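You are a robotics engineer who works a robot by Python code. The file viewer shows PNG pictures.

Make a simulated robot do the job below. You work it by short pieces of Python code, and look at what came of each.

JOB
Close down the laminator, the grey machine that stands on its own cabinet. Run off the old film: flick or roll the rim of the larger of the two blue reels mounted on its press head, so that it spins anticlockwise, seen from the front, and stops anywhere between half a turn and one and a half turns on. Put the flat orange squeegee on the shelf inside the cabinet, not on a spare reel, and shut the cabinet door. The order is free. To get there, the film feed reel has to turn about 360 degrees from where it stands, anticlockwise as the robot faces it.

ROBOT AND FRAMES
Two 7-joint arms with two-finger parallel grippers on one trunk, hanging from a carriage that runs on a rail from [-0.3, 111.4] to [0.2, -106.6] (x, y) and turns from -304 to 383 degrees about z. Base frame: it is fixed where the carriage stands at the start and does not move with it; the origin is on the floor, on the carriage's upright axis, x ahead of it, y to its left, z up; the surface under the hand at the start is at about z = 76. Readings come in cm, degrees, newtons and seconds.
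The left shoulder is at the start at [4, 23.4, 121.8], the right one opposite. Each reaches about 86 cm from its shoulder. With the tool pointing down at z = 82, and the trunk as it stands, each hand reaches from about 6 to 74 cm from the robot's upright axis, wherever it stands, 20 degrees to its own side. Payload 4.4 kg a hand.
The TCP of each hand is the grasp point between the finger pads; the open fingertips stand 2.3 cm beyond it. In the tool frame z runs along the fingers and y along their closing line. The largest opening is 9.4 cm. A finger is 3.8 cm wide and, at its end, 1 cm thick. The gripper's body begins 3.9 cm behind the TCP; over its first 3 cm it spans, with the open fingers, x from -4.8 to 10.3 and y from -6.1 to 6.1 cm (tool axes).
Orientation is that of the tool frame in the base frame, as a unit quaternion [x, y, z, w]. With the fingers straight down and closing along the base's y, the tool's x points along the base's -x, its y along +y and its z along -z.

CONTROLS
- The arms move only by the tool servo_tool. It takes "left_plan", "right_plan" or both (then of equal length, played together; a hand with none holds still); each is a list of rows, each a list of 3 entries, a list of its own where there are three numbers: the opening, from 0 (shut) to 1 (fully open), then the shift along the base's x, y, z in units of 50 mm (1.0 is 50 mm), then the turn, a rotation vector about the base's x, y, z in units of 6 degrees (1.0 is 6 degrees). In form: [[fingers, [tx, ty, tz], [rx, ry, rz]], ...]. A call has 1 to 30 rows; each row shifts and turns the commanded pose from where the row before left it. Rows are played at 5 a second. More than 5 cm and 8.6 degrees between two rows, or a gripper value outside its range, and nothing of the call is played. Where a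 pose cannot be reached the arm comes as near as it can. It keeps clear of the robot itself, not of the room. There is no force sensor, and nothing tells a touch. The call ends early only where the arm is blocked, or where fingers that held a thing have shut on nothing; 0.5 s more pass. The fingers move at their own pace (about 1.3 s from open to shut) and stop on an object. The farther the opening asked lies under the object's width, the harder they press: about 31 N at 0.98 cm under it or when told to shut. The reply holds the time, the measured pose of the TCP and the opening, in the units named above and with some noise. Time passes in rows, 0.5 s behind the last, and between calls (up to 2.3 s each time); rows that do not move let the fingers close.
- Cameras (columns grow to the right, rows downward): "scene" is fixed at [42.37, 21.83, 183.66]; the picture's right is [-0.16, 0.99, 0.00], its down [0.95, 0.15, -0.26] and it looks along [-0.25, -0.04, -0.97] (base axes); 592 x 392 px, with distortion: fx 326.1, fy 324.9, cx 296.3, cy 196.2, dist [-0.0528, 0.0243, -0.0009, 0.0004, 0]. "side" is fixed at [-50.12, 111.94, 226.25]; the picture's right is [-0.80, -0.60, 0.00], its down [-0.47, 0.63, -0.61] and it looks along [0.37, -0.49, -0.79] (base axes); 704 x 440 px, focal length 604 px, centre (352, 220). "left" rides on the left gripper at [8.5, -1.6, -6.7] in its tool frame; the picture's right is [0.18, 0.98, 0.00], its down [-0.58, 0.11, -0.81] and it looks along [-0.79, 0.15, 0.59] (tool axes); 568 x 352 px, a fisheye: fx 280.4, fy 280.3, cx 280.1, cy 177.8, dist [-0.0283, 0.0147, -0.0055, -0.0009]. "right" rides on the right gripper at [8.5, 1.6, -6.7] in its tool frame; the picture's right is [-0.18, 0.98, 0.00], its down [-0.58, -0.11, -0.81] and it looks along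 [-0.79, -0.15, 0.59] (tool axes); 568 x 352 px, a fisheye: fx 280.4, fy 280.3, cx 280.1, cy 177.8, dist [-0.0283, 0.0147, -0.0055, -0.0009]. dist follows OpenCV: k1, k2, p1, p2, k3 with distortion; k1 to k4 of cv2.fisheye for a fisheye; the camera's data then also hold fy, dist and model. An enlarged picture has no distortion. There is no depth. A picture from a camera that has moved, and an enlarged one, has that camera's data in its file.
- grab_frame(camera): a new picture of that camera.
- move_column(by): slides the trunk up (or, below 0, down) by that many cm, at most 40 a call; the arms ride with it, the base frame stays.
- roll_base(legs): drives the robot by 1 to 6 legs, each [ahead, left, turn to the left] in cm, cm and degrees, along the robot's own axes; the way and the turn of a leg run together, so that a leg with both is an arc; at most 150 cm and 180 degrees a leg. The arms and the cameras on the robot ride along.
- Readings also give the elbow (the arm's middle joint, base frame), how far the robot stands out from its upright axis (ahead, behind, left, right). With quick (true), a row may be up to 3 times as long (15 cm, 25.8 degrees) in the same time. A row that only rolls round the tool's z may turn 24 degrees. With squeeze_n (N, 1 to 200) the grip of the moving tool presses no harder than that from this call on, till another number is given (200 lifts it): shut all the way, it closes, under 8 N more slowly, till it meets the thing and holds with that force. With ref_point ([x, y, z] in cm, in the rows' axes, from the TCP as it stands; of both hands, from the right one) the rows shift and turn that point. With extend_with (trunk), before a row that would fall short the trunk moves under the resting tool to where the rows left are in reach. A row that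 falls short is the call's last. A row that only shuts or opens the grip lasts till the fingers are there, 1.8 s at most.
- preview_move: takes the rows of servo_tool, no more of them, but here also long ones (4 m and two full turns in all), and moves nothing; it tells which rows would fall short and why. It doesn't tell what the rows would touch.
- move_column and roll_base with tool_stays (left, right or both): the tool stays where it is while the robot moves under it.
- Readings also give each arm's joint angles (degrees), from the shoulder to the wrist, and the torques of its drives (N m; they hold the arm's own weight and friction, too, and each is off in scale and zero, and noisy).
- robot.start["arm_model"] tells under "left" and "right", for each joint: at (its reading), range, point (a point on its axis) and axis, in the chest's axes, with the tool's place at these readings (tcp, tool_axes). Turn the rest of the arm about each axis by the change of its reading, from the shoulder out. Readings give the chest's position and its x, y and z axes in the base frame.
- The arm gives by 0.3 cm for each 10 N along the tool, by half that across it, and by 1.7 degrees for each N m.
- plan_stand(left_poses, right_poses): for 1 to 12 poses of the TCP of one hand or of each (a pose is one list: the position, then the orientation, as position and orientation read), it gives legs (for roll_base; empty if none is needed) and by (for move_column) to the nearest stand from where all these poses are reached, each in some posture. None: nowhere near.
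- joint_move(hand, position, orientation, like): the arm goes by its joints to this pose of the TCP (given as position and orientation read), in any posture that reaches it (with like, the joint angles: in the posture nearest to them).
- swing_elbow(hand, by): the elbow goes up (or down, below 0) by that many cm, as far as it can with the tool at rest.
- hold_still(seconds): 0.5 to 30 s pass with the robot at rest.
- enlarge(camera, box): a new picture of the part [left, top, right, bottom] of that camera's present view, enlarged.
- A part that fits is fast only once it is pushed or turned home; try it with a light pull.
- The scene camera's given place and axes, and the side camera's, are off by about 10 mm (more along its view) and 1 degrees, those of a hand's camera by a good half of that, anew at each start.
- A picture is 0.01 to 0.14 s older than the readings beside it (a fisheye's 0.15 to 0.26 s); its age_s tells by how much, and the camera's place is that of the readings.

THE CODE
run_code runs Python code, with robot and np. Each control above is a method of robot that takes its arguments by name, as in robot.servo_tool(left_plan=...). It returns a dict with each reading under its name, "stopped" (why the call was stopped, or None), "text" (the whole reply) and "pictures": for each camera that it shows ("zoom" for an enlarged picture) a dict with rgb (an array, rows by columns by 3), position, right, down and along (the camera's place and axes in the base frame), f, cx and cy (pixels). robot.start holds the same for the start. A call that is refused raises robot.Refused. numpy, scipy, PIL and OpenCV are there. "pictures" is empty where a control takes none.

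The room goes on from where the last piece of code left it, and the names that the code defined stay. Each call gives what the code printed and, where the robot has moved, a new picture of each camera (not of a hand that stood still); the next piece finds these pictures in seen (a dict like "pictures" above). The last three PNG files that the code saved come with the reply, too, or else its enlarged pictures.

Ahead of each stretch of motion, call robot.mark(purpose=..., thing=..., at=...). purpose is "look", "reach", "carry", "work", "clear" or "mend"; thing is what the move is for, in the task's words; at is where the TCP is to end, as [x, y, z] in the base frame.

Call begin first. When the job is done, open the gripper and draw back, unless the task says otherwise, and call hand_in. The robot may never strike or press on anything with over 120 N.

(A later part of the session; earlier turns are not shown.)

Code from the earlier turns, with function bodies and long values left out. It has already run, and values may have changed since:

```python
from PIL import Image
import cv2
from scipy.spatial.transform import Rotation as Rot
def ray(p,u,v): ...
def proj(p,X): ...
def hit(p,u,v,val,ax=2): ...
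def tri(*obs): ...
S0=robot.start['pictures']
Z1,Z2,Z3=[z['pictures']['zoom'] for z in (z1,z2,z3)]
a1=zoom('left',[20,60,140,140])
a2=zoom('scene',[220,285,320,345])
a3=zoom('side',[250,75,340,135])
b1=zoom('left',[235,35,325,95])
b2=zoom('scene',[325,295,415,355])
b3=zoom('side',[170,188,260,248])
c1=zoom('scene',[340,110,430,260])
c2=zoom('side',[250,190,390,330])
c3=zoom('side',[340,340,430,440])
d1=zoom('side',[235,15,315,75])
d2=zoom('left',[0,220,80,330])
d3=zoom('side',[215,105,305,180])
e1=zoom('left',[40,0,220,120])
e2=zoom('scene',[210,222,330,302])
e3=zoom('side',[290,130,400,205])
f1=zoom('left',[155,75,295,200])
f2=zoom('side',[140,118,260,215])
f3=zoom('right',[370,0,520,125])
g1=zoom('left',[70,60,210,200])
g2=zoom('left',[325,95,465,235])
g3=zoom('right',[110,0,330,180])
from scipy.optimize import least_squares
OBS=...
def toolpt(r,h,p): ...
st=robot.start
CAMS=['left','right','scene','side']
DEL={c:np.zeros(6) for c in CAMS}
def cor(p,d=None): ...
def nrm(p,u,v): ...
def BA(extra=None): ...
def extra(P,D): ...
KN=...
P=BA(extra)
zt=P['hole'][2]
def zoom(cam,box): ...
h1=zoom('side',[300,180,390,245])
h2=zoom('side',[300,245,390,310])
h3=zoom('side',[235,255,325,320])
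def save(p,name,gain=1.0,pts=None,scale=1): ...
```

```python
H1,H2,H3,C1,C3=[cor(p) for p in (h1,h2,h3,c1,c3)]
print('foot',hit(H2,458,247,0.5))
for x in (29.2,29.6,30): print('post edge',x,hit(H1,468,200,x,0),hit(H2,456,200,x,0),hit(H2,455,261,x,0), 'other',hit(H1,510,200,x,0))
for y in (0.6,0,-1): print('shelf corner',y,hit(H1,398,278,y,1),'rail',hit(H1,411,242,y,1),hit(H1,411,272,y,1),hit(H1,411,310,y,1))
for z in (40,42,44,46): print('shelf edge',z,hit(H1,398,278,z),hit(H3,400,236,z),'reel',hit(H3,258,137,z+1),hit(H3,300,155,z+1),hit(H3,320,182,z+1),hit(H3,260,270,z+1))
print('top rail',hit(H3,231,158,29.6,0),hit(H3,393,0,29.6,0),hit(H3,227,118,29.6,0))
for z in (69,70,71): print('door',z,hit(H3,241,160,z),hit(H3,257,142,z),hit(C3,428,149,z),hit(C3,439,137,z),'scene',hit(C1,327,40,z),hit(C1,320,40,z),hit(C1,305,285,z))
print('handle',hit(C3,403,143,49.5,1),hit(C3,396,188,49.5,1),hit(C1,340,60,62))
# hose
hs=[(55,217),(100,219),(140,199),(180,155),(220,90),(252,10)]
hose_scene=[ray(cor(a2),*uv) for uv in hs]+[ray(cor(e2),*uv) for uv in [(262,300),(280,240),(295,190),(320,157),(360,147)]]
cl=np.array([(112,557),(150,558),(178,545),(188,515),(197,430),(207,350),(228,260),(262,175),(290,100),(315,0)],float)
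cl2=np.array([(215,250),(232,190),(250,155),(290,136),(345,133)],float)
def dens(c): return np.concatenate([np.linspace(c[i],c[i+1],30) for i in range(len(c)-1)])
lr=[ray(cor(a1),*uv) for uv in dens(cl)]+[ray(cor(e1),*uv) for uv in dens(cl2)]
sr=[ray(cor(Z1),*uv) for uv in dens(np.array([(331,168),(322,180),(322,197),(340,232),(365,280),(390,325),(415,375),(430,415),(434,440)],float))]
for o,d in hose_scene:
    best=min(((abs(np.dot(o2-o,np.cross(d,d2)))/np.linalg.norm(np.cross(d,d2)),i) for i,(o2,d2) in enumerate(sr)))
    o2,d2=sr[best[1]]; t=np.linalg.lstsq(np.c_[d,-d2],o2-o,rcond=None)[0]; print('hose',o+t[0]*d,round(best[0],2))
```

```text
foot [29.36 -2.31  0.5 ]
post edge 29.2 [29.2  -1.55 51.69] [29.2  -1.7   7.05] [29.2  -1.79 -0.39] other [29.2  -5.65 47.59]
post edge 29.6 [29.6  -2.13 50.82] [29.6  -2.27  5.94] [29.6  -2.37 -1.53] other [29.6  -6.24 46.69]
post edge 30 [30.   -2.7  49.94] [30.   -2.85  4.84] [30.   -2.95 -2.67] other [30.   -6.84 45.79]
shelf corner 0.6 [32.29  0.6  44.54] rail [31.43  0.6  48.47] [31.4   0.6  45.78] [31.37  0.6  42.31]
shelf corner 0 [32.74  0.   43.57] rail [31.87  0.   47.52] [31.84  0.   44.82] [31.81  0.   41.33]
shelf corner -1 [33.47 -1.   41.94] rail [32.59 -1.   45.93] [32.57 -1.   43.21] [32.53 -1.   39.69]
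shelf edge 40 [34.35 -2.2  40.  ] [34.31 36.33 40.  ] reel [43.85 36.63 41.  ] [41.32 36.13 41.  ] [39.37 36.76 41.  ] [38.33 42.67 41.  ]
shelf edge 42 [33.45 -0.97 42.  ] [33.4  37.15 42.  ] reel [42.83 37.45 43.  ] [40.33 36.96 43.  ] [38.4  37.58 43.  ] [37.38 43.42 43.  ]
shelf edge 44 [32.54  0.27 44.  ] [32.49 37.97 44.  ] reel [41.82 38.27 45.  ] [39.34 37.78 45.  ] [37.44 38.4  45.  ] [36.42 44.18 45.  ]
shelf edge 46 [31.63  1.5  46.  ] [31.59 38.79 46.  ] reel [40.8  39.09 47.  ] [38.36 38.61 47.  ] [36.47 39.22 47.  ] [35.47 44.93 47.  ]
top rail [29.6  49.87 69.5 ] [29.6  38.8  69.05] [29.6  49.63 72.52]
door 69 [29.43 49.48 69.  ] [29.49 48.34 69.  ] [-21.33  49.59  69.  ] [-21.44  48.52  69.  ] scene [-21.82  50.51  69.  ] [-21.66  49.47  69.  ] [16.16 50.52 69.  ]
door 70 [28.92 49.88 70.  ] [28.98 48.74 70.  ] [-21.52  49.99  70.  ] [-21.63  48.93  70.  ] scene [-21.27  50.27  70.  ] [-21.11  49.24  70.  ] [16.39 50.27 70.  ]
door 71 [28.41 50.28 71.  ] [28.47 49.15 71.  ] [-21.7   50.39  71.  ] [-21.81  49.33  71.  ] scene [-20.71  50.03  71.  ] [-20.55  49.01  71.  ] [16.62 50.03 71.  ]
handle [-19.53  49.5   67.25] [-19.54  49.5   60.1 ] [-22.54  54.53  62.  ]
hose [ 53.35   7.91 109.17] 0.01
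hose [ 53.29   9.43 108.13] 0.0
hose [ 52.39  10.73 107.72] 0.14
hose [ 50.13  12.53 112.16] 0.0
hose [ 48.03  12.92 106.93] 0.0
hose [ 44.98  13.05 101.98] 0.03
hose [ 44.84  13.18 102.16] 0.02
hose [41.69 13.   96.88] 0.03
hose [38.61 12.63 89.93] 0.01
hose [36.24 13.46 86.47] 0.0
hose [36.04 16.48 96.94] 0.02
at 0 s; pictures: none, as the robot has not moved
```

```python
from scipy.spatial.transform import Slerp
from scipy.ndimage import gaussian_filter1d
R0=Rot.from_quat([0,1,0,0])
def rv(x=0,y=0,z=0): return Rot.from_rotvec(np.radians([x,y,z]))
CMD={'left':(np.array([31.98,40.8,117.43]),R0),'right':(np.array([55.74,9.42,118.0]),R0)}
def to_rows(start,poses,g):
    p,R=start; rows=[]
    for i,(q,Q) in enumerate(poses):
        gi=g[i] if hasattr(g,'__len__') else g
        rows.append([float(gi),[float(a) for a in (q-p)/5],[float(a) for a in np.degrees((Q*R.inv()).as_rotvec())/6]]); p,R=q,Q
    return rows
def path(start,wps,step=3.5,ang=6.5,blend=0.8,ease=2.5):
    W=[start]+[(np.array(p,float),R) for p,R in wps]
    L=[max(np.linalg.norm(W[i+1][0]-W[i][0])/step,np.degrees((W[i+1][1]*W[i][1].inv()).magnitude())/ang,1e-6) for i in range(len(W)-1)]
    S=np.r_[0,np.cumsum(L)]; N=800; s=np.linspace(0,S[-1],N)
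    pos=np.stack([np.interp(s,S,[w[0][k] for w in W]) for k in range(3)],1)
    q=Slerp(S,Rot.concatenate([w[1] for w in W]))(s).as_quat()
    for i in range(1,N):
        if q[i]@q[i-1]<0: q[i]*=-1
    A=np.c_[pos,q]
    if blend>0 and len(W)>2:
        ext=np.r_[2*A[0]-A[:0:-1],A,2*A[-1]-A[-2::-1]]
        A=gaussian_filter1d(ext,blend/S[-1]*N,axis=0)[N-1:2*N-1]
    n=int(np.ceil(S[-1]+ease)); t=np.linspace(0,n,2001); e=max(min(ease,n/2),1e-6)
    v=np.minimum(1,np.minimum(t,n-t)/e); c=np.r_[0,np.cumsum((v[1:]+v[:-1])/2)]; c=c/c[-1]*S[-1]
    ss=np.interp(np.arange(1,n+1),t,c)
    B=np.stack([np.interp(ss,s,A[:,k]) for k in range(7)],1)
    return [(b[:3],Rot.from_quat(b[3:])) for b in B]
def show(r,h='left'):
    e=np.degrees((Rot.from_quat(r[h+'_orientation'])*CMD[h][1].inv()).as_rotvec())
    print('t',r['t'],'stopped',r['stopped'],'pos',r[h+'_position'],'cmd',CMD[h][0],'rot err',e,'grip',r[h+'_grip_width'],'\n q',r[h+'_joint angles'],'tau',r[h+'_joint torques'],'elbow',r[h+'_elbow'],'chest',r['chest position'])
def play(poses,g,h='left',**kw):
    rows=to_rows(CMD[h],poses,g)
    r=robot.servo_tool(**{h+'_plan':rows},**kw); CMD[h]=poses[-1]
    for c,p in r['pictures'].items(): p['cam']=c
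    show(r,h)
    if r['stopped'] or np.linalg.norm(np.array(r[h+'_position'])-CMD[h][0])>0.8: print(r['text'])
    return r
def prev(poses,g=0,h='left',start=None):
    r=robot.preview_move(**{h+'_plan':to_rows(start or CMD[h],poses,g)}); print(r['text']); return r
RR=rv(x=-70)*R0
C=np.array([52.9,12.7,93.1]); RAD=4.3
def u(th): return np.array([0,-np.cos(np.radians(th)),np.sin(np.radians(th))])
def rimpose(th,dl,side=None):
    n=u(th); s=side if side is not None else (1 if th<160 else -1)
    return C+(RAD-dl+0.15)*n-RR.apply([0,s*0.85,2.15])
pre=np.array([52.9,15.2,101.4])
prev([(pre,RR)]+[(rimpose(t,.2),RR) for t in (90,120,150,170,200,235)])
```

```text
left hand would fall short: row 1, 2, 3, 4, 5, 6, 7 (row 1: joint 1, 5 at its end (1 is at the shoulder); short by 7.9 cm and 15.0 degrees; another posture of the arm reaches the last pose; with extend_with the robot looks for a place from which the rows are in reach)
at 0 s; pictures: scene, side
```

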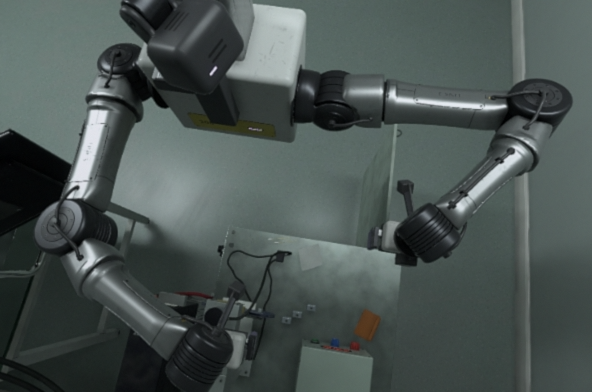

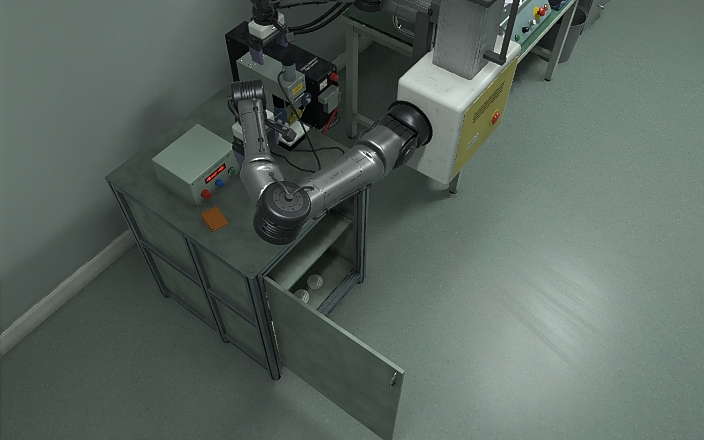

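```python
AM=robot.start['arm_model']
def rodr(a,t):
    K=np.array([[0,-a[2],a[1]],[a[2],0,-a[0]],[-a[1],a[0],0]]); return np.eye(3)+np.sin(t)*K+(1-np.cos(t))*K@K
def fk(q,h='left',chest=(0,0,121.85),yaw=0):
    m=AM[h]; R=rodr([0,0,1],np.radians(yaw)); t=np.array(chest,float); pts=[];axs=[]
    for i in range(7):
        a=np.array(m['axis'][i]);a=a/np.linalg.norm(a);p=np.array(m['point'][i]); pts.append(R@p+t);axs.append(R@a)
        Ri=rodr(a,np.radians(q[i]-m['at'][i])); t=R@(p-Ri@p)+t; R=R@Ri
    return R@np.array(m['tcp'])+t, R@np.array(m['tool_axes']).T, np.array(pts),np.array(axs)
LIM=np.array(AM['left']['range'])
def ik(p,Q,q0,h='left',chest=(0,0,121.85),yaw=0,it=60,cen=0.0):
    q=np.array(q0,float);Qm=Q.as_matrix()
    for k in range(it):
        t,R,pts,axs=fk(q,h,chest,yaw)
        e=np.r_[(p-t)/30,Rot.from_matrix(Qm@R.T).as_rotvec()]
        J=np.r_[np.cross(axs,t-pts).T/30,axs.T]
        Ji=J.T@np.linalg.inv(J@J.T+1e-3*np.eye(6)); dq=Ji@e
        if cen and k<it-5:
            xx=(q-LIM.mean(1))/(np.diff(LIM,axis=1)[:,0]/2); dq+=(np.eye(7)-Ji@J)@(-cen*xx**5)
        dq*=min(1,0.3/max(abs(dq).max(),1e-9)); q=np.clip(q+np.degrees(dq),LIM[:,0],LIM[:,1])
        if not cen and np.linalg.norm(e)<1e-3: break
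    return q,np.linalg.norm(e),pts[3]
rng=np.random.default_rng(0)
def sols(p,Q,h='left',chest=(0,0,121.85),yaw=0,n=50):
    out=[]
    for _ in range(n):
        q,e,el=ik(np.array(p,float),Q,rng.uniform(LIM[:,0],LIM[:,1]),h,chest,yaw)
        if e<3e-3 and q[1]<92: out.append((q,el))
    out.sort(key=lambda a:(np.sign(a[0][5]),a[0][2]))
    last=None
    for q,el in out:
        if last is None or abs(q-last).max()>18: print('   ',q.round(0),el.round(0)); last=q
print(fk(st['left_joint angles'])[:2])
for nm,p,Q in [('reel',[52.9,19,94],RR),('sq0',[53.5,47.3,78.6],rv(z=-18.6)*R0),('sq25',[53.5,47.3,78.6],rv(z=-18.6)*rv(y=-25)*R0)]:
    print(nm); sols(p,Q)
for cz in (121.85,100):
  for nm,p,Q in [('shelf',[40,24,46],rv(y=-25)*R0)]:
    print(nm,cz); sols(p,Q,chest=(0,0,cz))
```

```text
(array([ 31.98,  40.74, 117.48]), array([[-1., -0.,  0.],
       [-0.,  1., -0.],
       [-0., -0., -1.]]))
reel
    [  96.   42. -139.   88. -157.  -48.  -43.] [ 33.  47. 122.]
    [  72.   51. -101.   88.  164.  -46.  -15.] [ 28.  51. 114.]
    [ 36.  43. -42.  88. 120. -65.  13.] [ 23.  47. 100.]
    [  24.   14.    2.   88.   85. -100.   21.] [22. 32. 90.]
    [  99.  -11.  147.   88.  -82. -103.  -74.] [ 41.  18. 125.]
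    [  99.   38. -147.   88.   32.   50.  130.] [ 34.  45. 124.]
    [  81.   50. -113.   88.   -4.   45.  156.] [ 30.  50. 116.]
    [ 65.  52. -89.  88. -26.  48. 172.] [ 27.  51. 111.]
    [  37.   43.  -44.   88.  -59.   64. -167.] [ 23.  48. 100.]
    [  24.   15.    0.   88.  -94.   98. -159.] [22. 33. 90.]
    [ 92. -20. 132.  88. 111. 115. 110.] [ 40.  13. 121.]
sq0
    [  87.   47. -140.   69.  112.  -42.   -6.] [ 31.  50. 118.]
    [  74.   53. -113.   69.   94.  -53.   -2.] [ 27.  52. 114.]
    [ 60.  55. -87.  69.  81. -63.  -3.] [ 25.  52. 110.]
    [ 34.  46. -36.  69.  54. -83. -11.] [ 21.  49. 100.]
    [  27.   21.   10.   69.   14. -100.  -35.] [22. 37. 92.]
    [ 69.  -8. 103.  69. -75. -68. -85.] [ 39.  21. 108.]
    [  87.    2.  138.   69. -108.  -44.  -84.] [ 41.  27. 117.]
    [  90.   45. -147.   69.  -61.   39.  172.] [ 32.  48. 119.]
    [  27.   34.  -12.   69. -144.   93.  159.] [21. 44. 95.]
    [  27.   22.    8.   69. -164.   99.  146.] [22. 38. 92.]
    [ 34.   5.  36.  69. 164.  99. 125.] [27. 29. 92.]
    [ 43.  -4.  57.  69. 143.  93. 112.] [31. 24. 96.]
    [ 59.  -9.  87.  69. 118.  78.  99.] [ 36.  21. 103.]
    [ 85.   1. 134.  69.  77.  47.  95.] [ 41.  26. 116.]
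sq25
    [  70.   62. -111.   80.   85.  -26.    3.] [ 22.  55. 114.]
    [ 44.  63. -72.  80.  74. -39.  -2.] [ 19.  55. 108.]
    [ 26.  56. -40.  80.  65. -51.  -8.] [ 16.  53. 103.]
    [ 18.  48. -22.  80.  57. -60. -14.] [15. 51. 98.]
    [ 15.  29.   7.  80.  38. -77. -30.] [15. 42. 91.]
    [ 29.   1.  47.  80.   2. -90. -63.] [24. 26. 90.]
    [ 54. -10.  86.  80. -30. -82. -93.] [ 34.  20. 100.]
    [ 42.  -7.  68.  80. 164.  88.  99.] [30. 22. 95.]
    [ 70.  -8. 110.  80. 134.  71.  72.] [ 39.  21. 108.]
shelf 121.85
    [  41.   11. -147.   41.   -0.  -21.  146.] [27. 29. 92.]
    [  37.   16. -128.   41.    0.  -21.  126.] [25. 31. 91.]
    [ 24.  20. -87.  41.   1. -22.  86.] [19. 33. 89.]
    [ 17.  18. -62.  41.   2. -22.  62.] [16. 32. 87.]
    [  6.   2.  -4.  41.   1. -22.   4.] [11. 25. 85.]
    [  7.  -4.  13.  41.   1. -23. -15.] [12. 21. 85.]
    [  39.  -13.  136.   41.   -2.  -22. -132.] [26. 17. 92.]
shelf 100
    [  73.   32. -145.  102.   11.  -48.  127.] [35. 42. 88.]
    [  52.   45. -112.  102.   14.  -53.   97.] [26. 48. 82.]
    [ 21.  45. -69. 102.  13. -59.  68.] [15. 48. 74.]
    [  7.  38. -47. 102.  11. -62.  51.] [10. 45. 70.]
    [ -9. -10.  11. 102.  -2. -67. -13.] [ 1. 17. 63.]
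at 0 s; pictures: none, as the robot has not moved
```

```python
p1=np.array([50.,23.,105.])
q1,e,el=ik(p1,RR,[40,50,-50,88,120,-60,10]); print(q1,e,el)
q0=np.array(st['left_joint angles'])
for s in np.linspace(0,1,11):
    t,R,pts,_=fk(q0+s*(q1-q0)); print(t,R[:,2],pts[3],pts[5])
q=q1
for p in [pre]+[rimpose(t,.2) for t in (90,150,200,240)]:
    q,e,el=ik(p,RR,q); print(p,q.round(0),el)
```

```text
[ 43.68  56.27 -44.51 100.7  129.76 -62.93  21.  ] 2.033236972599765e-06 [ 21.23  53.37 107.04]
[ 31.98  40.74 117.48] [ 0. -0. -1.] [  5.71  59.98 130.44] [ 31.96  40.75 133.68]
[ 33.25  40.49 115.88] [ 0.   -0.16 -0.99] [  5.94  60.56 127.39] [ 33.18  43.02 131.88]
[ 34.72  39.92 114.3 ] [ 0.01 -0.3  -0.95] [  6.51  60.85 124.37] [ 34.53  44.85 129.73]
[ 36.36  39.02 112.77] [ 0.02 -0.44 -0.9 ] [  7.43  60.86 121.43] [ 36.04  46.14 127.32]
[ 38.16  37.78 111.32] [ 0.03 -0.56 -0.83] [  8.68  60.59 118.62] [ 37.73  46.86 124.73]
[ 40.08  36.2  109.95] [ 0.03 -0.66 -0.75] [ 10.23  60.03 116.  ] [ 39.59  46.95 122.06]
[ 42.09  34.25 108.7 ] [ 0.03 -0.75 -0.66] [ 12.06  59.21 113.6 ] [ 41.58  46.4  119.41]
[ 44.13  31.95 107.57] [ 0.03 -0.82 -0.57] [ 14.11  58.12 111.48] [ 43.68  45.21 116.87]
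[ 46.17  29.29 106.58] [ 0.02 -0.87 -0.49] [ 16.36  56.77 109.66] [ 45.82  43.42 114.5 ]
[ 48.14  26.3  105.72] [ 0.01 -0.91 -0.41] [ 18.75  55.18 108.17] [ 47.95  41.07 112.38]
[ 50.  23. 105.] [ 0.   -0.94 -0.34] [ 21.23  53.37 107.04] [ 50.    38.22 110.54]
[ 52.9  15.2 101.4] [ 46.  45. -50.  96. 122. -58.  24.] [ 25.69  48.36 103.94]
[52.9  14.43 98.88] [ 45.  44. -51.  94. 121. -57.  21.] [ 25.59  47.57 102.79]
[52.9  18.11 96.76] [ 42.  46. -49.  91. 124. -60.  15.] [ 24.03  48.7  102.54]
[52.9  19.   91.58] [ 38.  44. -49.  85. 125. -62.   7.] [ 23.32  47.72 100.66]
[52.9  17.14 89.36] [ 37.  41. -50.  83. 123. -60.   6.] [23.68 46.32 99.45]
at 0 s; pictures: none, as the robot has not moved
```

```python
robot.mark(purpose='reach',thing='rim of the larger blue reel',at=p1.tolist())
r=robot.joint_move(hand='left',position=p1.tolist(),orientation=RR.as_quat().tolist(),like=q1.tolist())
CMD['left']=(p1,RR); show(r); r1=r
def grab(cam):
    p=robot.grab_frame(camera=cam)['pictures'][cam]; p['cam']=cam; return p
def zoom_at(cam,X,w,hh=None):
    p=grab(cam); uu,vv=proj(cor(p),X)[0]; hh=hh or (w if cam in('left','right') else w*0.64)
    H,W=p['rgb'].shape[:2]
    return zoom(cam,[max(0,uu-w/2),max(0,vv-hh/2),min(W,uu+w/2),min(H,vv+hh/2)])
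i1=zoom_at('left',C,150)
i2=zoom_at('side',C,80)
i3=zoom_at('scene',C,80)
```

```text
t 2.3 stopped None pos [50.1, 22.99, 105.02] cmd [ 50.  23. 105.] rot err [-0.21  0.03 -0.16] grip 9.41 
 q [45.3, 57.0, -46.9, 100.6, 131.3, -62.1, 20.0] tau [13.99, 9.11, 8.13, 2.79, 0.87, 0.33, 0.0] elbow [21.38, 53.66, 107.61] chest [0.04, 0.01, 121.88]
at 2 s; pictures: scene, left, side, 033_zoom.png, 035_zoom.png, 037_zoom.png
```

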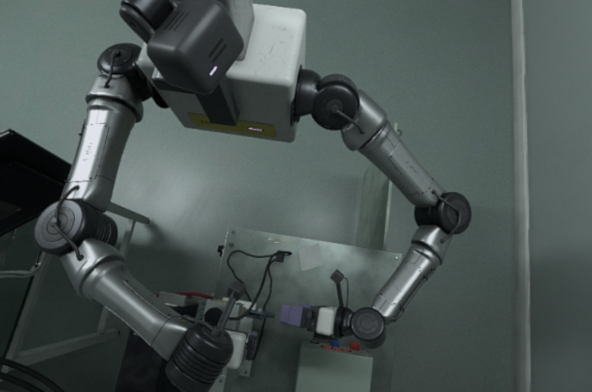

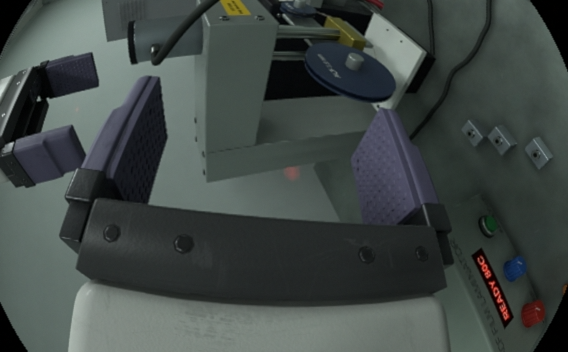

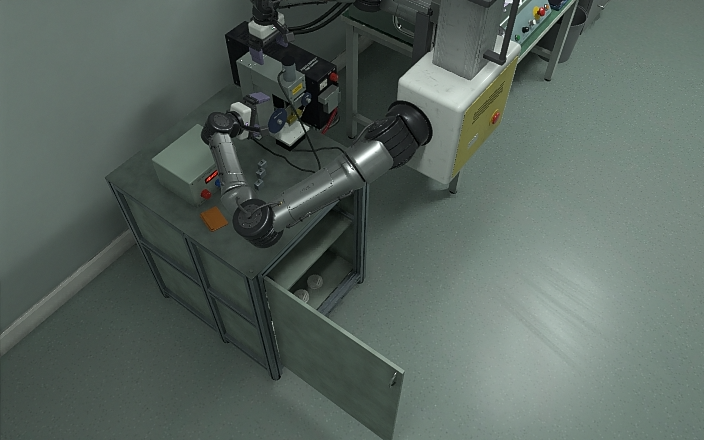

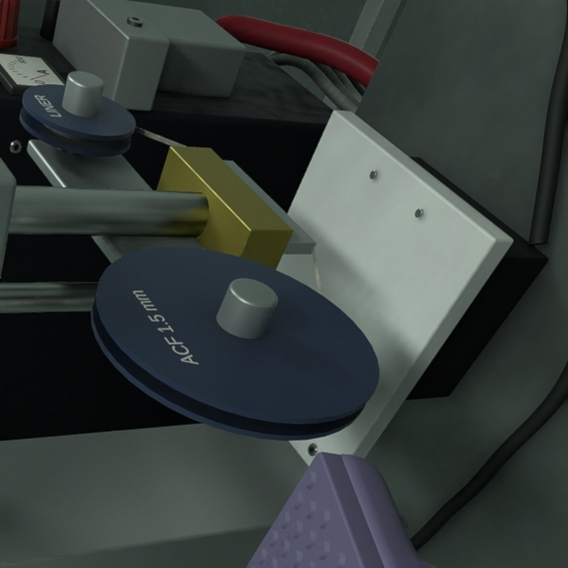

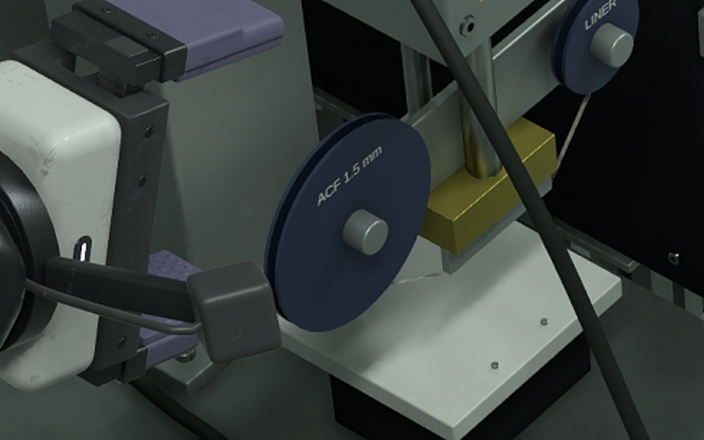

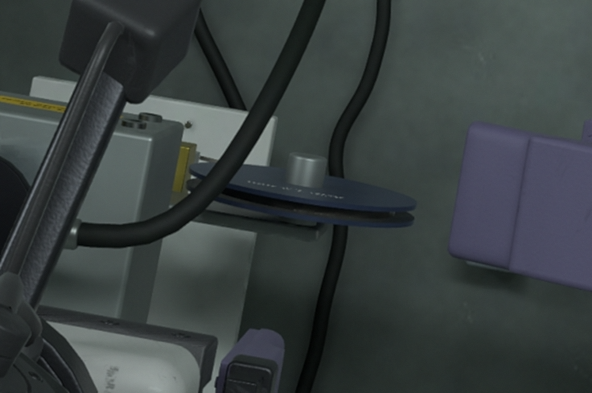

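```python
print(proj(cor(i1),[P['hub'],P['hub2'],P['ps'],P['ps2'],P['ph2']]))
OBS['hub']=[(a1,383,340),(i2,376,237),(i3,308,155),(i1,254,292)]
OBS['hub2'].append((i1,85,79)); OBS['ps'].append((i1,135,21)); OBS['ps2'].append((i1,15,147))
OBS['ph2']=[(a1,374,237),(i3,189,125),(i1,419,213),(i2,495,366)]; OBS['ph1']=[(a1,329,230),(i1,374,175),(i2,544,322)]
for t in ([1.85,-5.6,2.25],[-1.85,-5.6,2.25],[1.85,-4.75,2.25]): print(proj(cor(i3),toolpt(r1,'left',t)),proj(cor(i2),toolpt(r1,'left',t)))
P=BA(extra); print(DEL)
for k in ('hub','hub2','hole','A','B','C','R1','R2','h1','h3'): print(k,P[k])
def circ(p,uvs,xf):
    pts=np.array([hit(cor(p),a,b,xf,0) for a,b in uvs])
    A=np.c_[2*pts[:,1:],np.ones(len(pts))]; s=np.linalg.lstsq(A,(pts[:,1:]**2).sum(1),rcond=None)[0]
    return np.r_[s[:2],np.sqrt(s[2]+s[0]**2+s[1]**2)]
for xf in (52.3,52.5,52.7):
    print(xf,circ(g1,[(20,248),(30,222),(70,197),(130,185),(185,193),(215,212),(225,235),(205,265),(160,285),(100,294),(50,285)],xf),
      circ(i1,[(95,298),(110,263),(170,246),(240,257),(310,287),(360,330),(379,370),(360,407),(300,421),(220,406),(140,365)],xf),
      circ(i2,[(390,119),(420,135),(431,178),(418,235),(380,298),(320,332),(285,312),(276,270),(295,200),(340,140)],xf))
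```

```text
[[249.44 291.85]
 [ 83.57  73.97]
 [136.2   18.21]
 [ 15.2  143.5 ]
 [421.56 209.86]]
[[466.73 120.26]] [[283.98  20.52]]
[[445.37 248.98]] [[201.08 -24.17]]
[[477.43 120.07]] [[280.68  43.6 ]]
cost 25.31034250518415 bad [('C', 'side', np.float64(2.2)), ('K', 'side', np.float64(2.1))]
{'left': array([ 0.75,  0.42, -0.06, -0.29,  0.37,  0.37]), 'right': array([-0.1 ,  0.12, -0.52, -0.2 ,  0.03, -0.1 ]), 'scene': array([ 0.26, -0.03, -1.71, -0.12, -0.64,  0.1 ]), 'side': array([-0.22,  0.59,  0.08, -0.26,  0.13, -0.36])}
hub [51.61 12.7  93.09]
hub2 [51.64 -1.49 92.13]
hole [34.82 -2.52 75.66]
A [48.1  43.96 75.88]
B [55.88 41.35 76.05]
C [50.05 49.22 75.88]
R1 [50.15 48.53 76.55]
R2 [57.02 46.23 76.67]
h1 [ 50.52   1.76 100.39]
h3 [ 50.48   7.78 100.39]
52.3 [12.99 93.43  4.26] [13.16 93.5   4.13] [13.01 93.49  4.27]
52.5 [12.81 93.22  4.29] [12.86 93.22  4.21] [12.81 93.24  4.28]
52.7 [12.62 93.    4.32] [12.55 92.94  4.29] [12.62 92.98  4.29]
at 2 s; pictures: none, as the robot has not moved
```

```python
C=np.array([53.05,12.65,93.03]); RAD=4.29
pre=rimpose(90,-0.6)
ps=path(CMD['left'],[([52.3,20.0,104.0],RR),([53.05,15.5,101.2],RR),(pre,RR)],step=1.1,ease=4)
print(len(ps),[p for p,_ in ps])
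robot.mark(purpose='reach',thing='rim of the larger blue reel',at=pre.tolist())
r=play(ps,0); r2=r
j1=zoom_at('left',C+[0,0,2],230)
j2=zoom_at('side',C+[0,0,2],80)
```

```text
15 [array([ 50.07,  22.9 , 104.97]), array([ 50.3 ,  22.61, 104.87]), array([ 50.67,  22.12, 104.71]), array([ 51.2 ,  21.44, 104.48]), array([ 51.76,  20.65, 104.2 ]), array([ 52.2 ,  19.84, 103.84]), array([ 52.45,  19.  , 103.37]), array([ 52.61,  18.15, 102.85]), array([ 52.75,  17.29, 102.31]), array([ 52.89,  16.44, 101.77]), array([ 52.99,  15.66, 101.16]), array([ 53.04,  15.06, 100.52]), array([ 53.05,  14.68, 100.02]), array([53.05, 14.45, 99.71]), array([53.05, 14.38, 99.6 ])]
t 5.7 stopped None pos [53.01, 14.41, 99.55] cmd [53.05 14.38 99.6 ] rot err [-0.05  0.03 -0.16] grip 0.0 
 q [47.0, 44.5, -53.5, 94.4, 123.2, -56.3, 20.8] tau [16.11, 6.19, 7.25, 3.5, 0.76, 0.41, 0.04] elbow [26.4, 47.67, 103.75] chest [0.04, -0.01, 121.82]
at 6 s; pictures: scene, left, side, 041_zoom.png, 043_zoom.png
```

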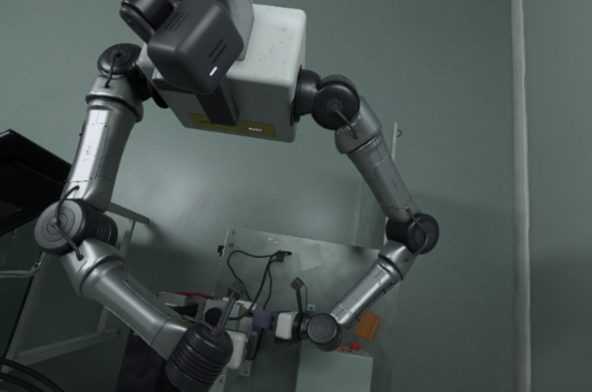

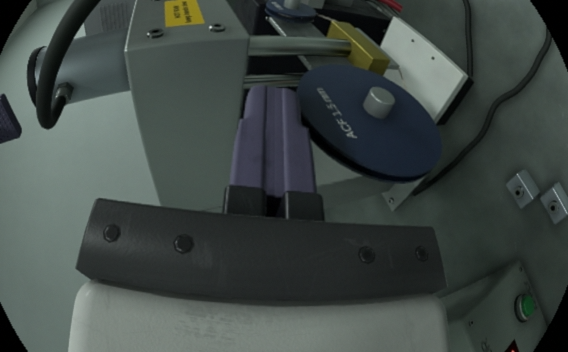

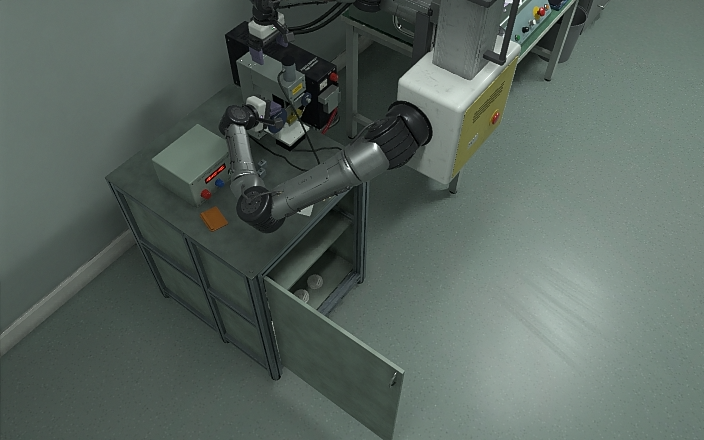

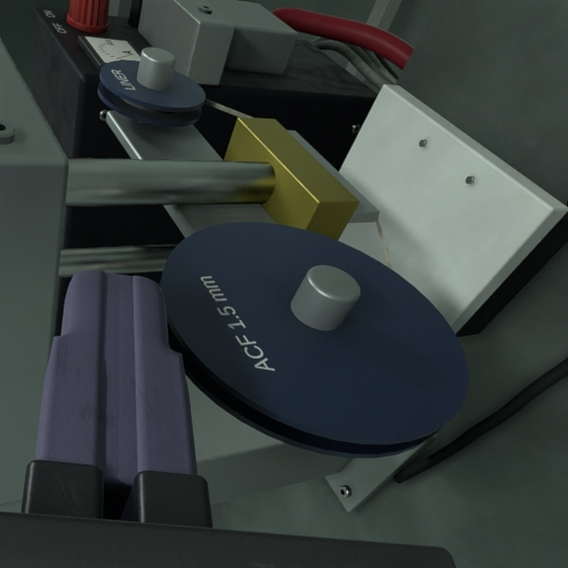

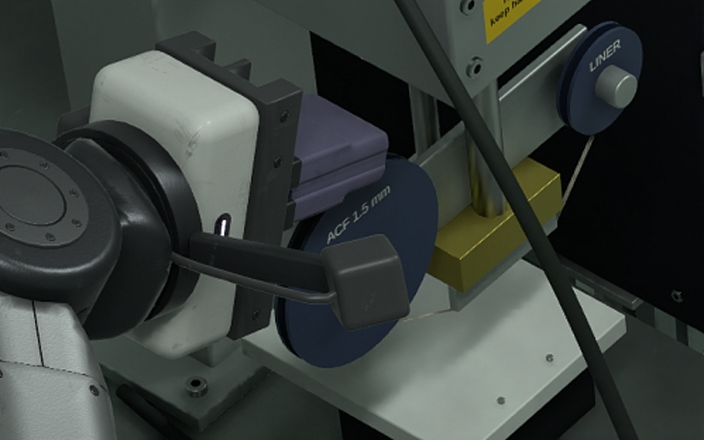

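```python
for xf in (52.5,52.65,52.8): print(xf,circ(j1,[(162,275),(185,239),(245,222),(320,236),(400,278),(450,330),(469,380),(450,421),(380,444),(300,431),(220,383)],xf))
def totool(r,X): return Rot.from_quat(r['left_orientation']).inv().apply(X-np.array(r['left_position']))
for uv in [(76,272),(103,271),(135,277),(156,281),(164,293),(166,310),(168,348),(181,353),(66,295),(62,334),(52,339)]: print(uv,totool(r2,hit(cor(j1),*uv,51.2,0)))
def angle(p,a,b):
    d=hit(cor(p),a,b,52.65,0)-C; return round(float(np.degrees(np.arctan2(d[2],-d[1]))%360),1),round(float(np.hypot(d[1],d[2])),2)
print('A',angle(j1,263,365),'m',angle(j1,207,282))
```

```text
52.5 [12.83 92.89  4.2 ]
52.65 [12.68 92.7   4.28]
52.8 [12.53 92.51  4.37]
(76, 272) [ 1.8  -0.63  2.18]
(103, 271) [ 1.8  -0.07  2.36]
(135, 277) [1.8  0.62 2.32]
(156, 281) [1.8  1.07 2.3 ]
(164, 293) [1.81 1.23 1.93]
(166, 310) [1.81 1.24 1.38]
(168, 348) [1.81 1.22 0.27]
(181, 353) [1.81 1.47 0.18]
(66, 295) [ 1.81 -0.78  1.39]
(62, 334) [ 1.81 -0.79  0.25]
(52, 339) [ 1.81 -0.96  0.09]
A (124.6, 2.62) m (53.1, 2.73)
at 6 s; pictures: none, as the robot has not moved
```

```python
print(totool(st,g1['position']),totool(r1,i1['position']),totool(r2,j1['position']))
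print(Rot.from_quat(st['right_orientation']).inv().apply(g3['position']-st['right_position']))
for k in range(4):
    rr=robot.grab_frame(camera='left'); p=rr['pictures']['left']
    print(rr.get('left_position'),p['position'],p['along'],RR.inv().apply(p['position']-pre),RR.inv().apply(np.stack([p['right'],p['down'],p['along']])).round(4).tolist())
```

```text
[ 8.44 -1.9  -6.7 ] [ 8.51 -1.69 -6.7 ] [ 8.4  -1.62 -6.61]
[ 8.58  1.54 -6.73]
None [ 44.63  20.1  103.33] [ 0.79 -0.51 -0.34] [ 8.42 -1.54 -6.65] [[0.1848, 0.9827, 0.0008], [-0.585, 0.1107, -0.8035], [-0.7898, 0.1481, 0.5954]]
None [ 44.63  20.1  103.33] [ 0.79 -0.51 -0.34] [ 8.42 -1.54 -6.65] [[0.1848, 0.9827, 0.0008], [-0.585, 0.1107, -0.8035], [-0.7898, 0.1481, 0.5954]]
None [ 44.63  20.1  103.33] [ 0.79 -0.51 -0.34] [ 8.42 -1.54 -6.65] [[0.1848, 0.9827, 0.0008], [-0.585, 0.1107, -0.8035], [-0.7898, 0.1481, 0.5954]]
None [ 44.63  20.1  103.33] [ 0.79 -0.51 -0.34] [ 8.42 -1.54 -6.65] [[0.1848, 0.9827, 0.0008], [-0.585, 0.1107, -0.8035], [-0.7898, 0.1481, 0.5954]]
at 6 s; pictures: none, as the robot has not moved
```

```python
C=np.array([53.05,12.6,93.0])
def arc(t0,t1,dl):
    ths=np.arange(t0,t1+(0.1 if t1>t0 else -0.1),5 if t1>t0 else -5); out=[]
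    for t in ths:
        if t==160: out+=[rimpose(t,dl,s) for s in ((1,-1) if t1>t0 else (-1,1))]
        else: out.append(rimpose(t,dl))
    return [(p,RR) for p in out]
end=rimpose(240,-1.0)
ps=path(CMD['left'],arc(95,240,0.25)+[(end,RR)],step=0.8,blend=0.2,ease=4)
print(len(ps))
robot.mark(purpose='work',thing='rim of the larger blue reel',at=end.tolist())
r=play(ps,0); r3=r
k0=r['pictures']['left']
k1=zoom_at('side',C+[0,0,0],80)
k2=zoom_at('left',C,260)
save(k0,'k0.png')
save(k1,'k1.png');save(k2,'k2.png')
```

```text
23
t 10.6 stopped None pos [52.92, 17.64, 88.24] cmd [53.05 17.63 88.23] rot err [-0.21  0.    0.  ] grip 0.0 
 q [38.0, 41.5, -52.4, 81.5, 125.5, -59.8, 3.4] tau [16.41, 7.26, 6.92, 4.51, 0.87, 0.06, 0.09] elbow [23.67, 46.41, 99.51] chest [-0.06, 0.03, 121.82]
Traceback (most recent call last):
  File "code21", line 14, in <module>
    k0=r['pictures']['left']
       ~~~~~~~~~~~~~^^^^^^^^
KeyError: 'left'
at 11 s; pictures: scene, left, side
```

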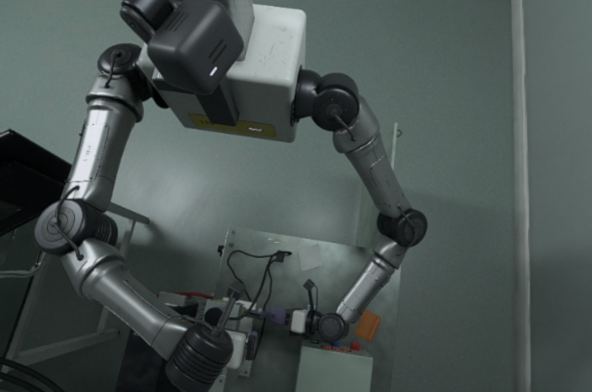

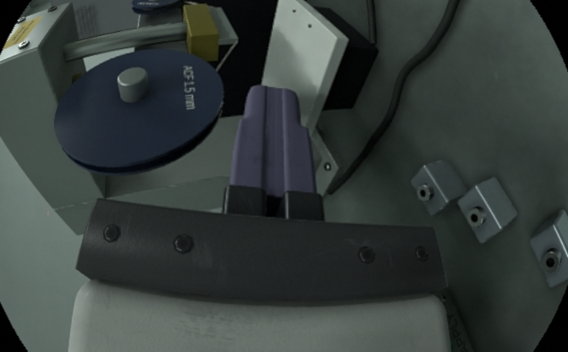

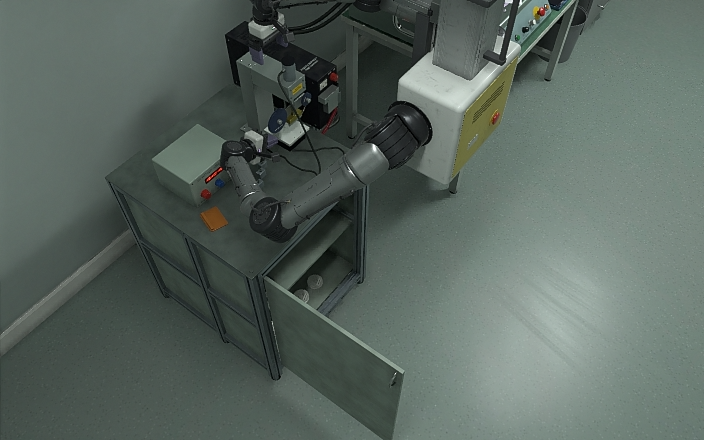

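```python
k1=zoom_at('side',C,80)
k2=zoom_at('left',C,200)
print(angle(dict(seen['left'],cam='left'),187,68),angle(dict(seen['left'],cam='left'),190,107))
```

```text
(296.5, 3.0) (232.7, 3.11)
at 11 s; pictures: 052_zoom.png, 054_zoom.png
```

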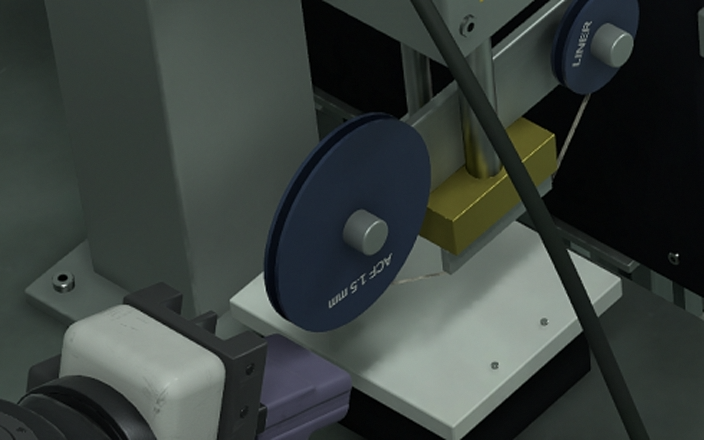

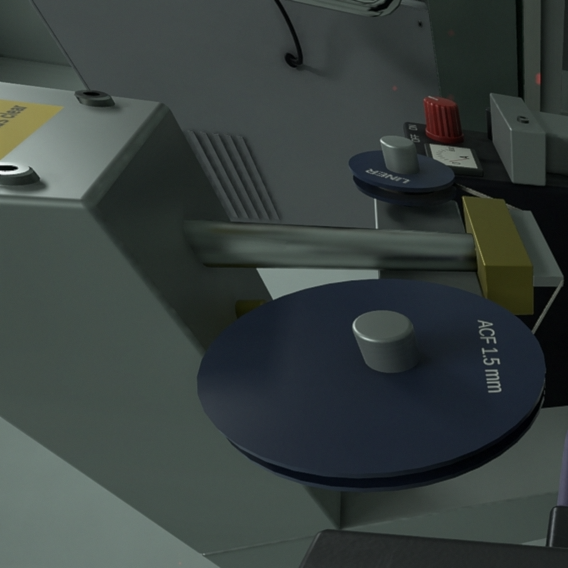

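```python
back=path(CMD['left'],arc(230,105,-1.4)+[(rimpose(90,-0.7),RR)],step=2.2,blend=0.2,ease=2)
robot.mark(purpose='reach',thing='rim of the larger blue reel',at=back[-1][0].tolist())
r=play(back,0)
end=rimpose(238,-1.3)
ps=path(CMD['left'],arc(90,240,0.25)+[(end,RR)],step=0.9,blend=0.2,ease=3)
print(len(back),len(ps))
robot.mark(purpose='work',thing='rim of the larger blue reel',at=end.tolist())
r=play(ps,0); r4=r
l1=zoom_at('side',C,80)
l2=zoom_at('left',C,200)
```

```text
t 12.9 stopped None pos [52.99, 14.31, 99.61] cmd [53.05 14.33 99.67] rot err [-0.21  0.09 -0.07] grip 0.0 
 q [46.4, 44.3, -52.6, 94.8, 122.3, -56.3, 21.6] tau [16.67, 6.2, 7.33, 3.57, 0.74, 0.41, 0.04] elbow [26.07, 47.83, 103.46] chest [-0.06, 0.03, 121.87]
10 20
t 17.3 stopped None pos [53.07, 17.89, 87.99] cmd [53.05 17.95 88.07] rot err [-0.21  0.07  0.09] grip 0.0 
 q [37.4, 41.1, -51.1, 80.8, 124.9, -60.9, 3.2] tau [15.98, 7.55, 6.8, 4.28, 0.82, 0.03, 0.07] elbow [23.77, 46.73, 99.25] chest [0.01, 0.03, 121.73]
at 17 s; pictures: scene, left, side, 058_zoom.png, 060_zoom.png
```

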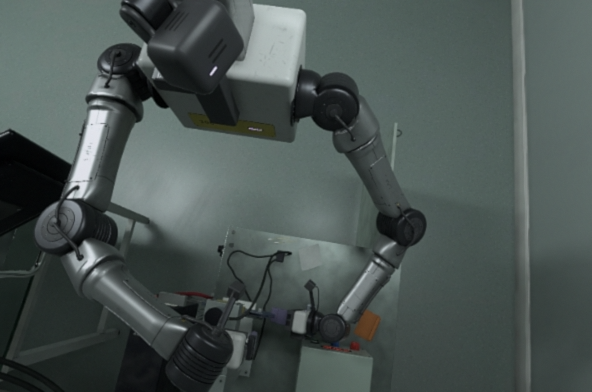

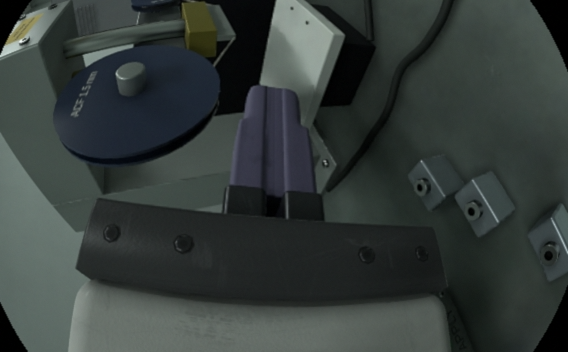

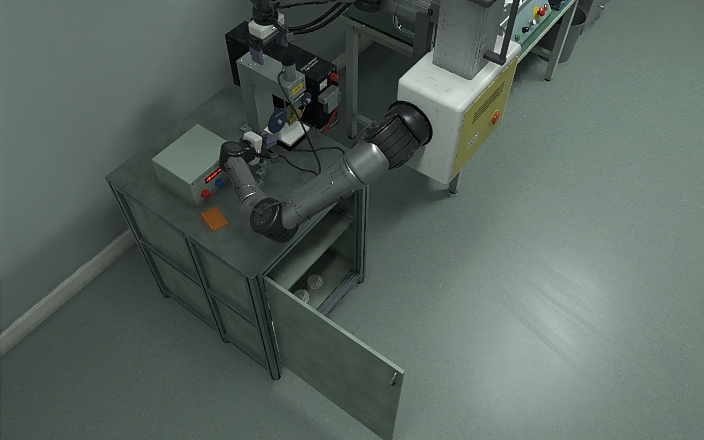

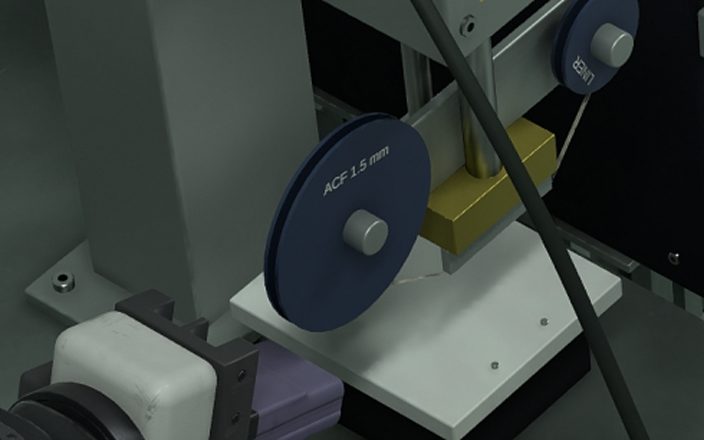

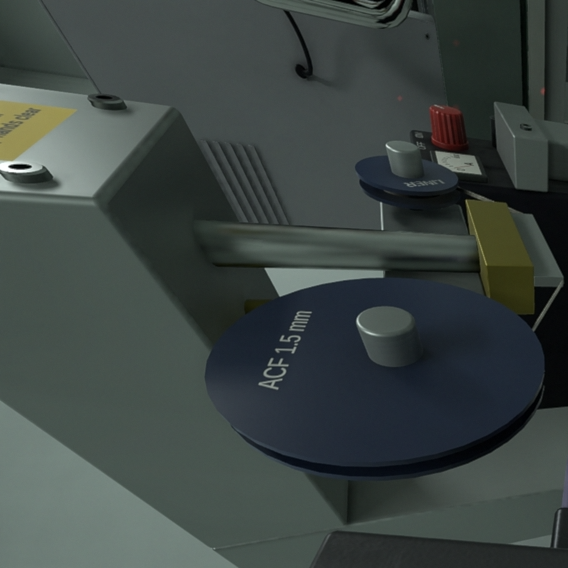

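```python
print('side: start',angle(i2,321,199),angle(i2,379,151),'now',angle(l1,328,189),angle(l1,385,152))
# tie own fingers to the camera's reported place (not to the noisy start reading)
def camtool(p,R,t): return p['position']+R.apply(np.array(t)-[8.5,-1.6,-6.7])
KN=KN[:6]+[(p,a,b,camtool(p,R0,t)) for p,a,b,t in [(g1,402,162,[1.85,-4.75,2.25]),(g1,444,345,[-1.85,-4.75,2.25]),(g2,193,102,[1.85,4.75,2.25]),(g2,84,277,[-1.85,4.75,2.25])]]*3
sh=np.array([31.96-8.5,40.74-1.6,117.47+6.7])-g1['position']; print(sh)
for p in [a1,b1,d2,e1,f1,g1,g2]: p['position']=p['position']+sh
KN=KN[:6]+[(p,a,b,X+sh) for p,a,b,X in KN[6:]]
OBS['hub'].append((j1,334,284)); OBS['hub'].append((l2,386,321)); OBS['ph1'].append((j1,423,143)); OBS['ph2'].append((j1,470,180)); OBS['hub2']+=[(j1,158,54),(l2,403,146)]
P=BA(extra); print(DEL)
for k in ('hub','hole','A','B','C','R1','R2','s2','s4'): print(k,P[k])
d=P['R2']-P['R1']; yaw=np.degrees(np.arctan2(d[1],d[0])); print(yaw)
RG=rv(z=yaw)*rv(y=-33)*R0
M=(P['R1']+P['R2'])/2
low=RG.apply([1.9,0,2.3]); print('low corner',low)
G=np.array([M[0],M[1],76.2])-low; PG=G+np.array([-2.0,0.67,5.0]); print(G,PG)
ps=path(CMD['left'],[([51.5,23,89],Slerp([0,1],Rot.concatenate([RR,RG]))(0.1)),([49.5,40,89],Slerp([0,1],Rot.concatenate([RR,RG]))(0.7)),(PG,RG)])
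q=np.array(r4['left_joint angles'])
for p,Q in ps:
    q,e,el=ik(p,Q,q); print(p,q.round(0),el,fk(q)[2][5])
prev(ps,0.35)
```

```text
side: start (122.1, 2.94) (56.7, 2.97) now (113.3, 2.91) (48.9, 2.94)
[-0.09  0.18  0.09]
Traceback (most recent call last):
  File "code24", line 7, in <module>
    for p in [a1,b1,d2,e1,f1,g1,g2]: p['position']=p['position']+sh
                                                   ~^^^^^^^^^^^^
IndexError: only integers, slices (`:`), ellipsis (`...`), numpy.newaxis (`None`) and integer or boolean arrays are valid indices
at 17 s; pictures: none, as the robot has not moved
```

```python
for p in [KN[4][0],e1,f1,g1,g2]: p['position']=p['position']+sh
KN=KN[:6]+[(p,a,b,X+sh) for p,a,b,X in KN[6:]]
OBS['hub'].append((j1,334,284)); OBS['hub'].append((l2,386,321)); OBS['ph1'].append((j1,423,143)); OBS['ph2'].append((j1,470,180)); OBS['hub2']+=[(j1,158,54),(l2,403,146)]
P=BA(extra); print(DEL)
for k in ('hub','hole','A','B','C','R1','R2','s2','s4'): print(k,P[k])
d=P['R2']-P['R1']; yaw=np.degrees(np.arctan2(d[1],d[0])); print(yaw)
RG=rv(z=yaw)*rv(y=-33)*R0
M=(P['R1']+P['R2'])/2
low=RG.apply([1.9,0,2.3]); print('low corner',low)
G=np.array([M[0],M[1],76.2])-low; PG=G+np.array([-2.0,0.67,5.0]); print(G,PG)
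def mix(A,B,t): return Slerp([0,1],Rot.concatenate([A,B]))(t)
ps=path(CMD['left'],[([51.5,23,89],mix(RR,RG,0.1)),([49.5,40,89],mix(RR,RG,0.7)),(PG,RG)])
q=np.array(r4['left_joint angles'])
for p,Q in ps:
    q,e,el=ik(p,Q,q); print(p,q.round(0),el,fk(q)[2][5])
prev(ps,0.35)
```

```text
cost 40.876641601161786 bad [('hub2', 'left', np.float64(2.1)), ('ph2', 'left', np.float64(2.2)), ('C', 'side', np.float64(2.2)), ('K', 'side', np.float64(2.6))]
{'left': array([ 0.41,  0.44, -0.15, -0.31,  0.62,  0.42]), 'right': array([-0.05,  0.11, -0.67, -0.19,  0.17, -0.07]), 'scene': array([ 0.09, -0.04, -1.62, -0.09, -0.52, -0.05]), 'side': array([ 0.03,  0.45,  0.45, -0.28,  0.05, -0.4 ])}
hub [51.52 12.8  93.25]
hole [34.79 -2.33 75.9 ]
A [47.92 44.02 76.17]
B [55.69 41.43 76.34]
C [49.86 49.27 76.17]
R1 [49.96 48.58 76.84]
R2 [56.82 46.29 76.96]
s2 [59.9  44.56 77.05]
s4 [59.92 44.53 87.  ]
-18.42870564286889
low corner [-0.32  0.11 -2.96]
[53.72 47.33 79.16] [51.72 48.   84.16]
[52.87 18.56 88.18] [ 37.  42. -51.  82. 124. -61.   3.] [23.38 46.77 99.66] [52.81 33.71 93.92]
[52.34 20.37 88.48] [ 37.  45. -51.  84. 123. -60.   3.] [ 22.57  48.18 100.51] [52.08 35.26 94.84]
[51.66 23.06 88.84] [ 37.  49. -51.  87. 121. -60.   3.] [ 21.4   50.1  101.89] [51.02 37.47 96.21]
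[51.22 25.59 88.98] [ 37.  53. -51.  89. 118. -59.   2.] [ 20.37  51.71 103.28] [50.08 39.32 97.49]
[50.92 27.96 89.  ] [ 37.  56. -52.  91. 115. -57.   2.] [ 19.43  53.05 104.61] [49.19 40.88 98.62]
[50.64 30.31 89.  ] [ 37.  59. -52.  93. 111. -56.   2.] [ 18.47  54.24 105.9 ] [48.26 42.31 99.62]
[50.36 32.66 89.  ] [ 37.  62. -53.  94. 107. -54.   1.] [ 17.47  55.3  107.16] [ 47.29  43.64 100.5 ]
[50.09 35.   89.  ] [ 37.  65. -53.  96. 103. -52.   1.] [ 16.45  56.24 108.39] [ 46.28  44.9  101.24]
[49.84 37.35 88.95] [ 37.  67. -54.  97.  98. -50.   1.] [ 15.44  57.05 109.53] [ 45.27  46.09 101.8 ]
[49.78 39.66 88.63] [ 36.  69. -54.  98.  94. -48.   0.] [ 14.61  57.63 110.41] [ 44.42  47.2  101.92]
[50.09 41.92 87.74] [ 36.  70. -55.  97.  88. -45.   0.] [ 14.14  57.88 110.76] [ 43.93  48.21 101.34]
[50.65 44.13 86.5 ] [ 35.  71. -56.  95.  83. -42.  -0.] [ 13.95  57.92 110.69] [ 43.67  49.16 100.23]
[51.23 46.23 85.23] [ 34.  70. -57.  93.  77. -39.   0.] [ 13.88  57.85 110.43] [43.49 50.04 98.95]
[51.59 47.56 84.43] [ 34.  70. -57.  92.  73. -37.   1.] [ 13.87  57.77 110.19] [43.38 50.6  98.06]
[51.72 48.   84.16] [ 34.  70. -57.  91.  71. -36.   1.] [ 13.87  57.74 110.09] [43.35 50.79 97.75]
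every row is in reach
at 17 s; pictures: scene, side
```

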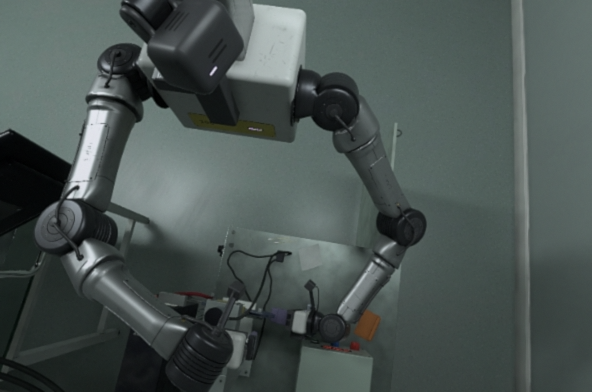

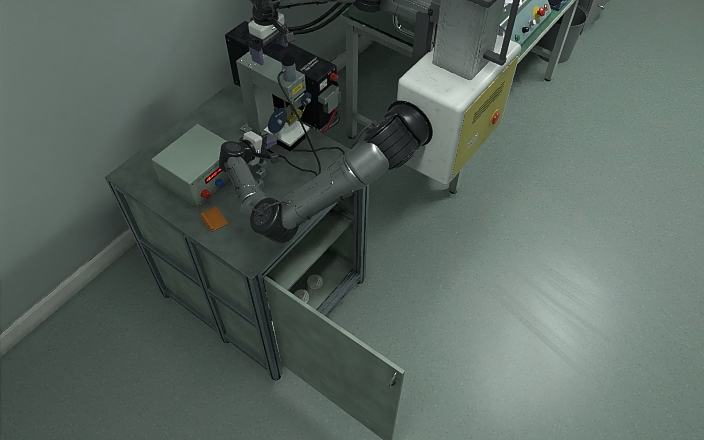

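```python
RG=rv(z=yaw)*rv(y=-30)*R0
low=RG.apply([1.9,0,2.3]); G=np.array([M[0],M[1],76.3])-low; PG=G+np.array([-1.0,0.33,3.5])
ps=path(CMD['left'],[([51.5,23,89],mix(RR,RG,0.1)),([50,42,88],mix(RR,RG,0.75)),(PG,RG)])
robot.mark(purpose='reach',thing='flat orange squeegee',at=PG.tolist())
r=play(ps,[0,0]+[0.32]*(len(ps)-2)); r5=r
m1=zoom_at('left',M+[-0.5,-1.5,0.5],260)
m2=zoom_at('side',M+[0,0,2],70)
m3=zoom_at('scene',M,70)
```

```text
t 20.6 stopped None pos [52.92, 47.49, 82.69] cmd [52.86 47.61 82.74] rot err [ 0.09  0.02 -0.14] grip 2.98 
 q [35.7, 66.4, -58.0, 87.0, 71.2, -40.2, -0.8] tau [12.84, 13.27, 7.74, 2.04, 0.01, 0.48, 0.1] elbow [15.8, 56.93, 108.76] chest [-0.01, -0.01, 121.83]
at 21 s; pictures: scene, left, side, 066_zoom.png, 068_zoom.png, 070_zoom.png
```

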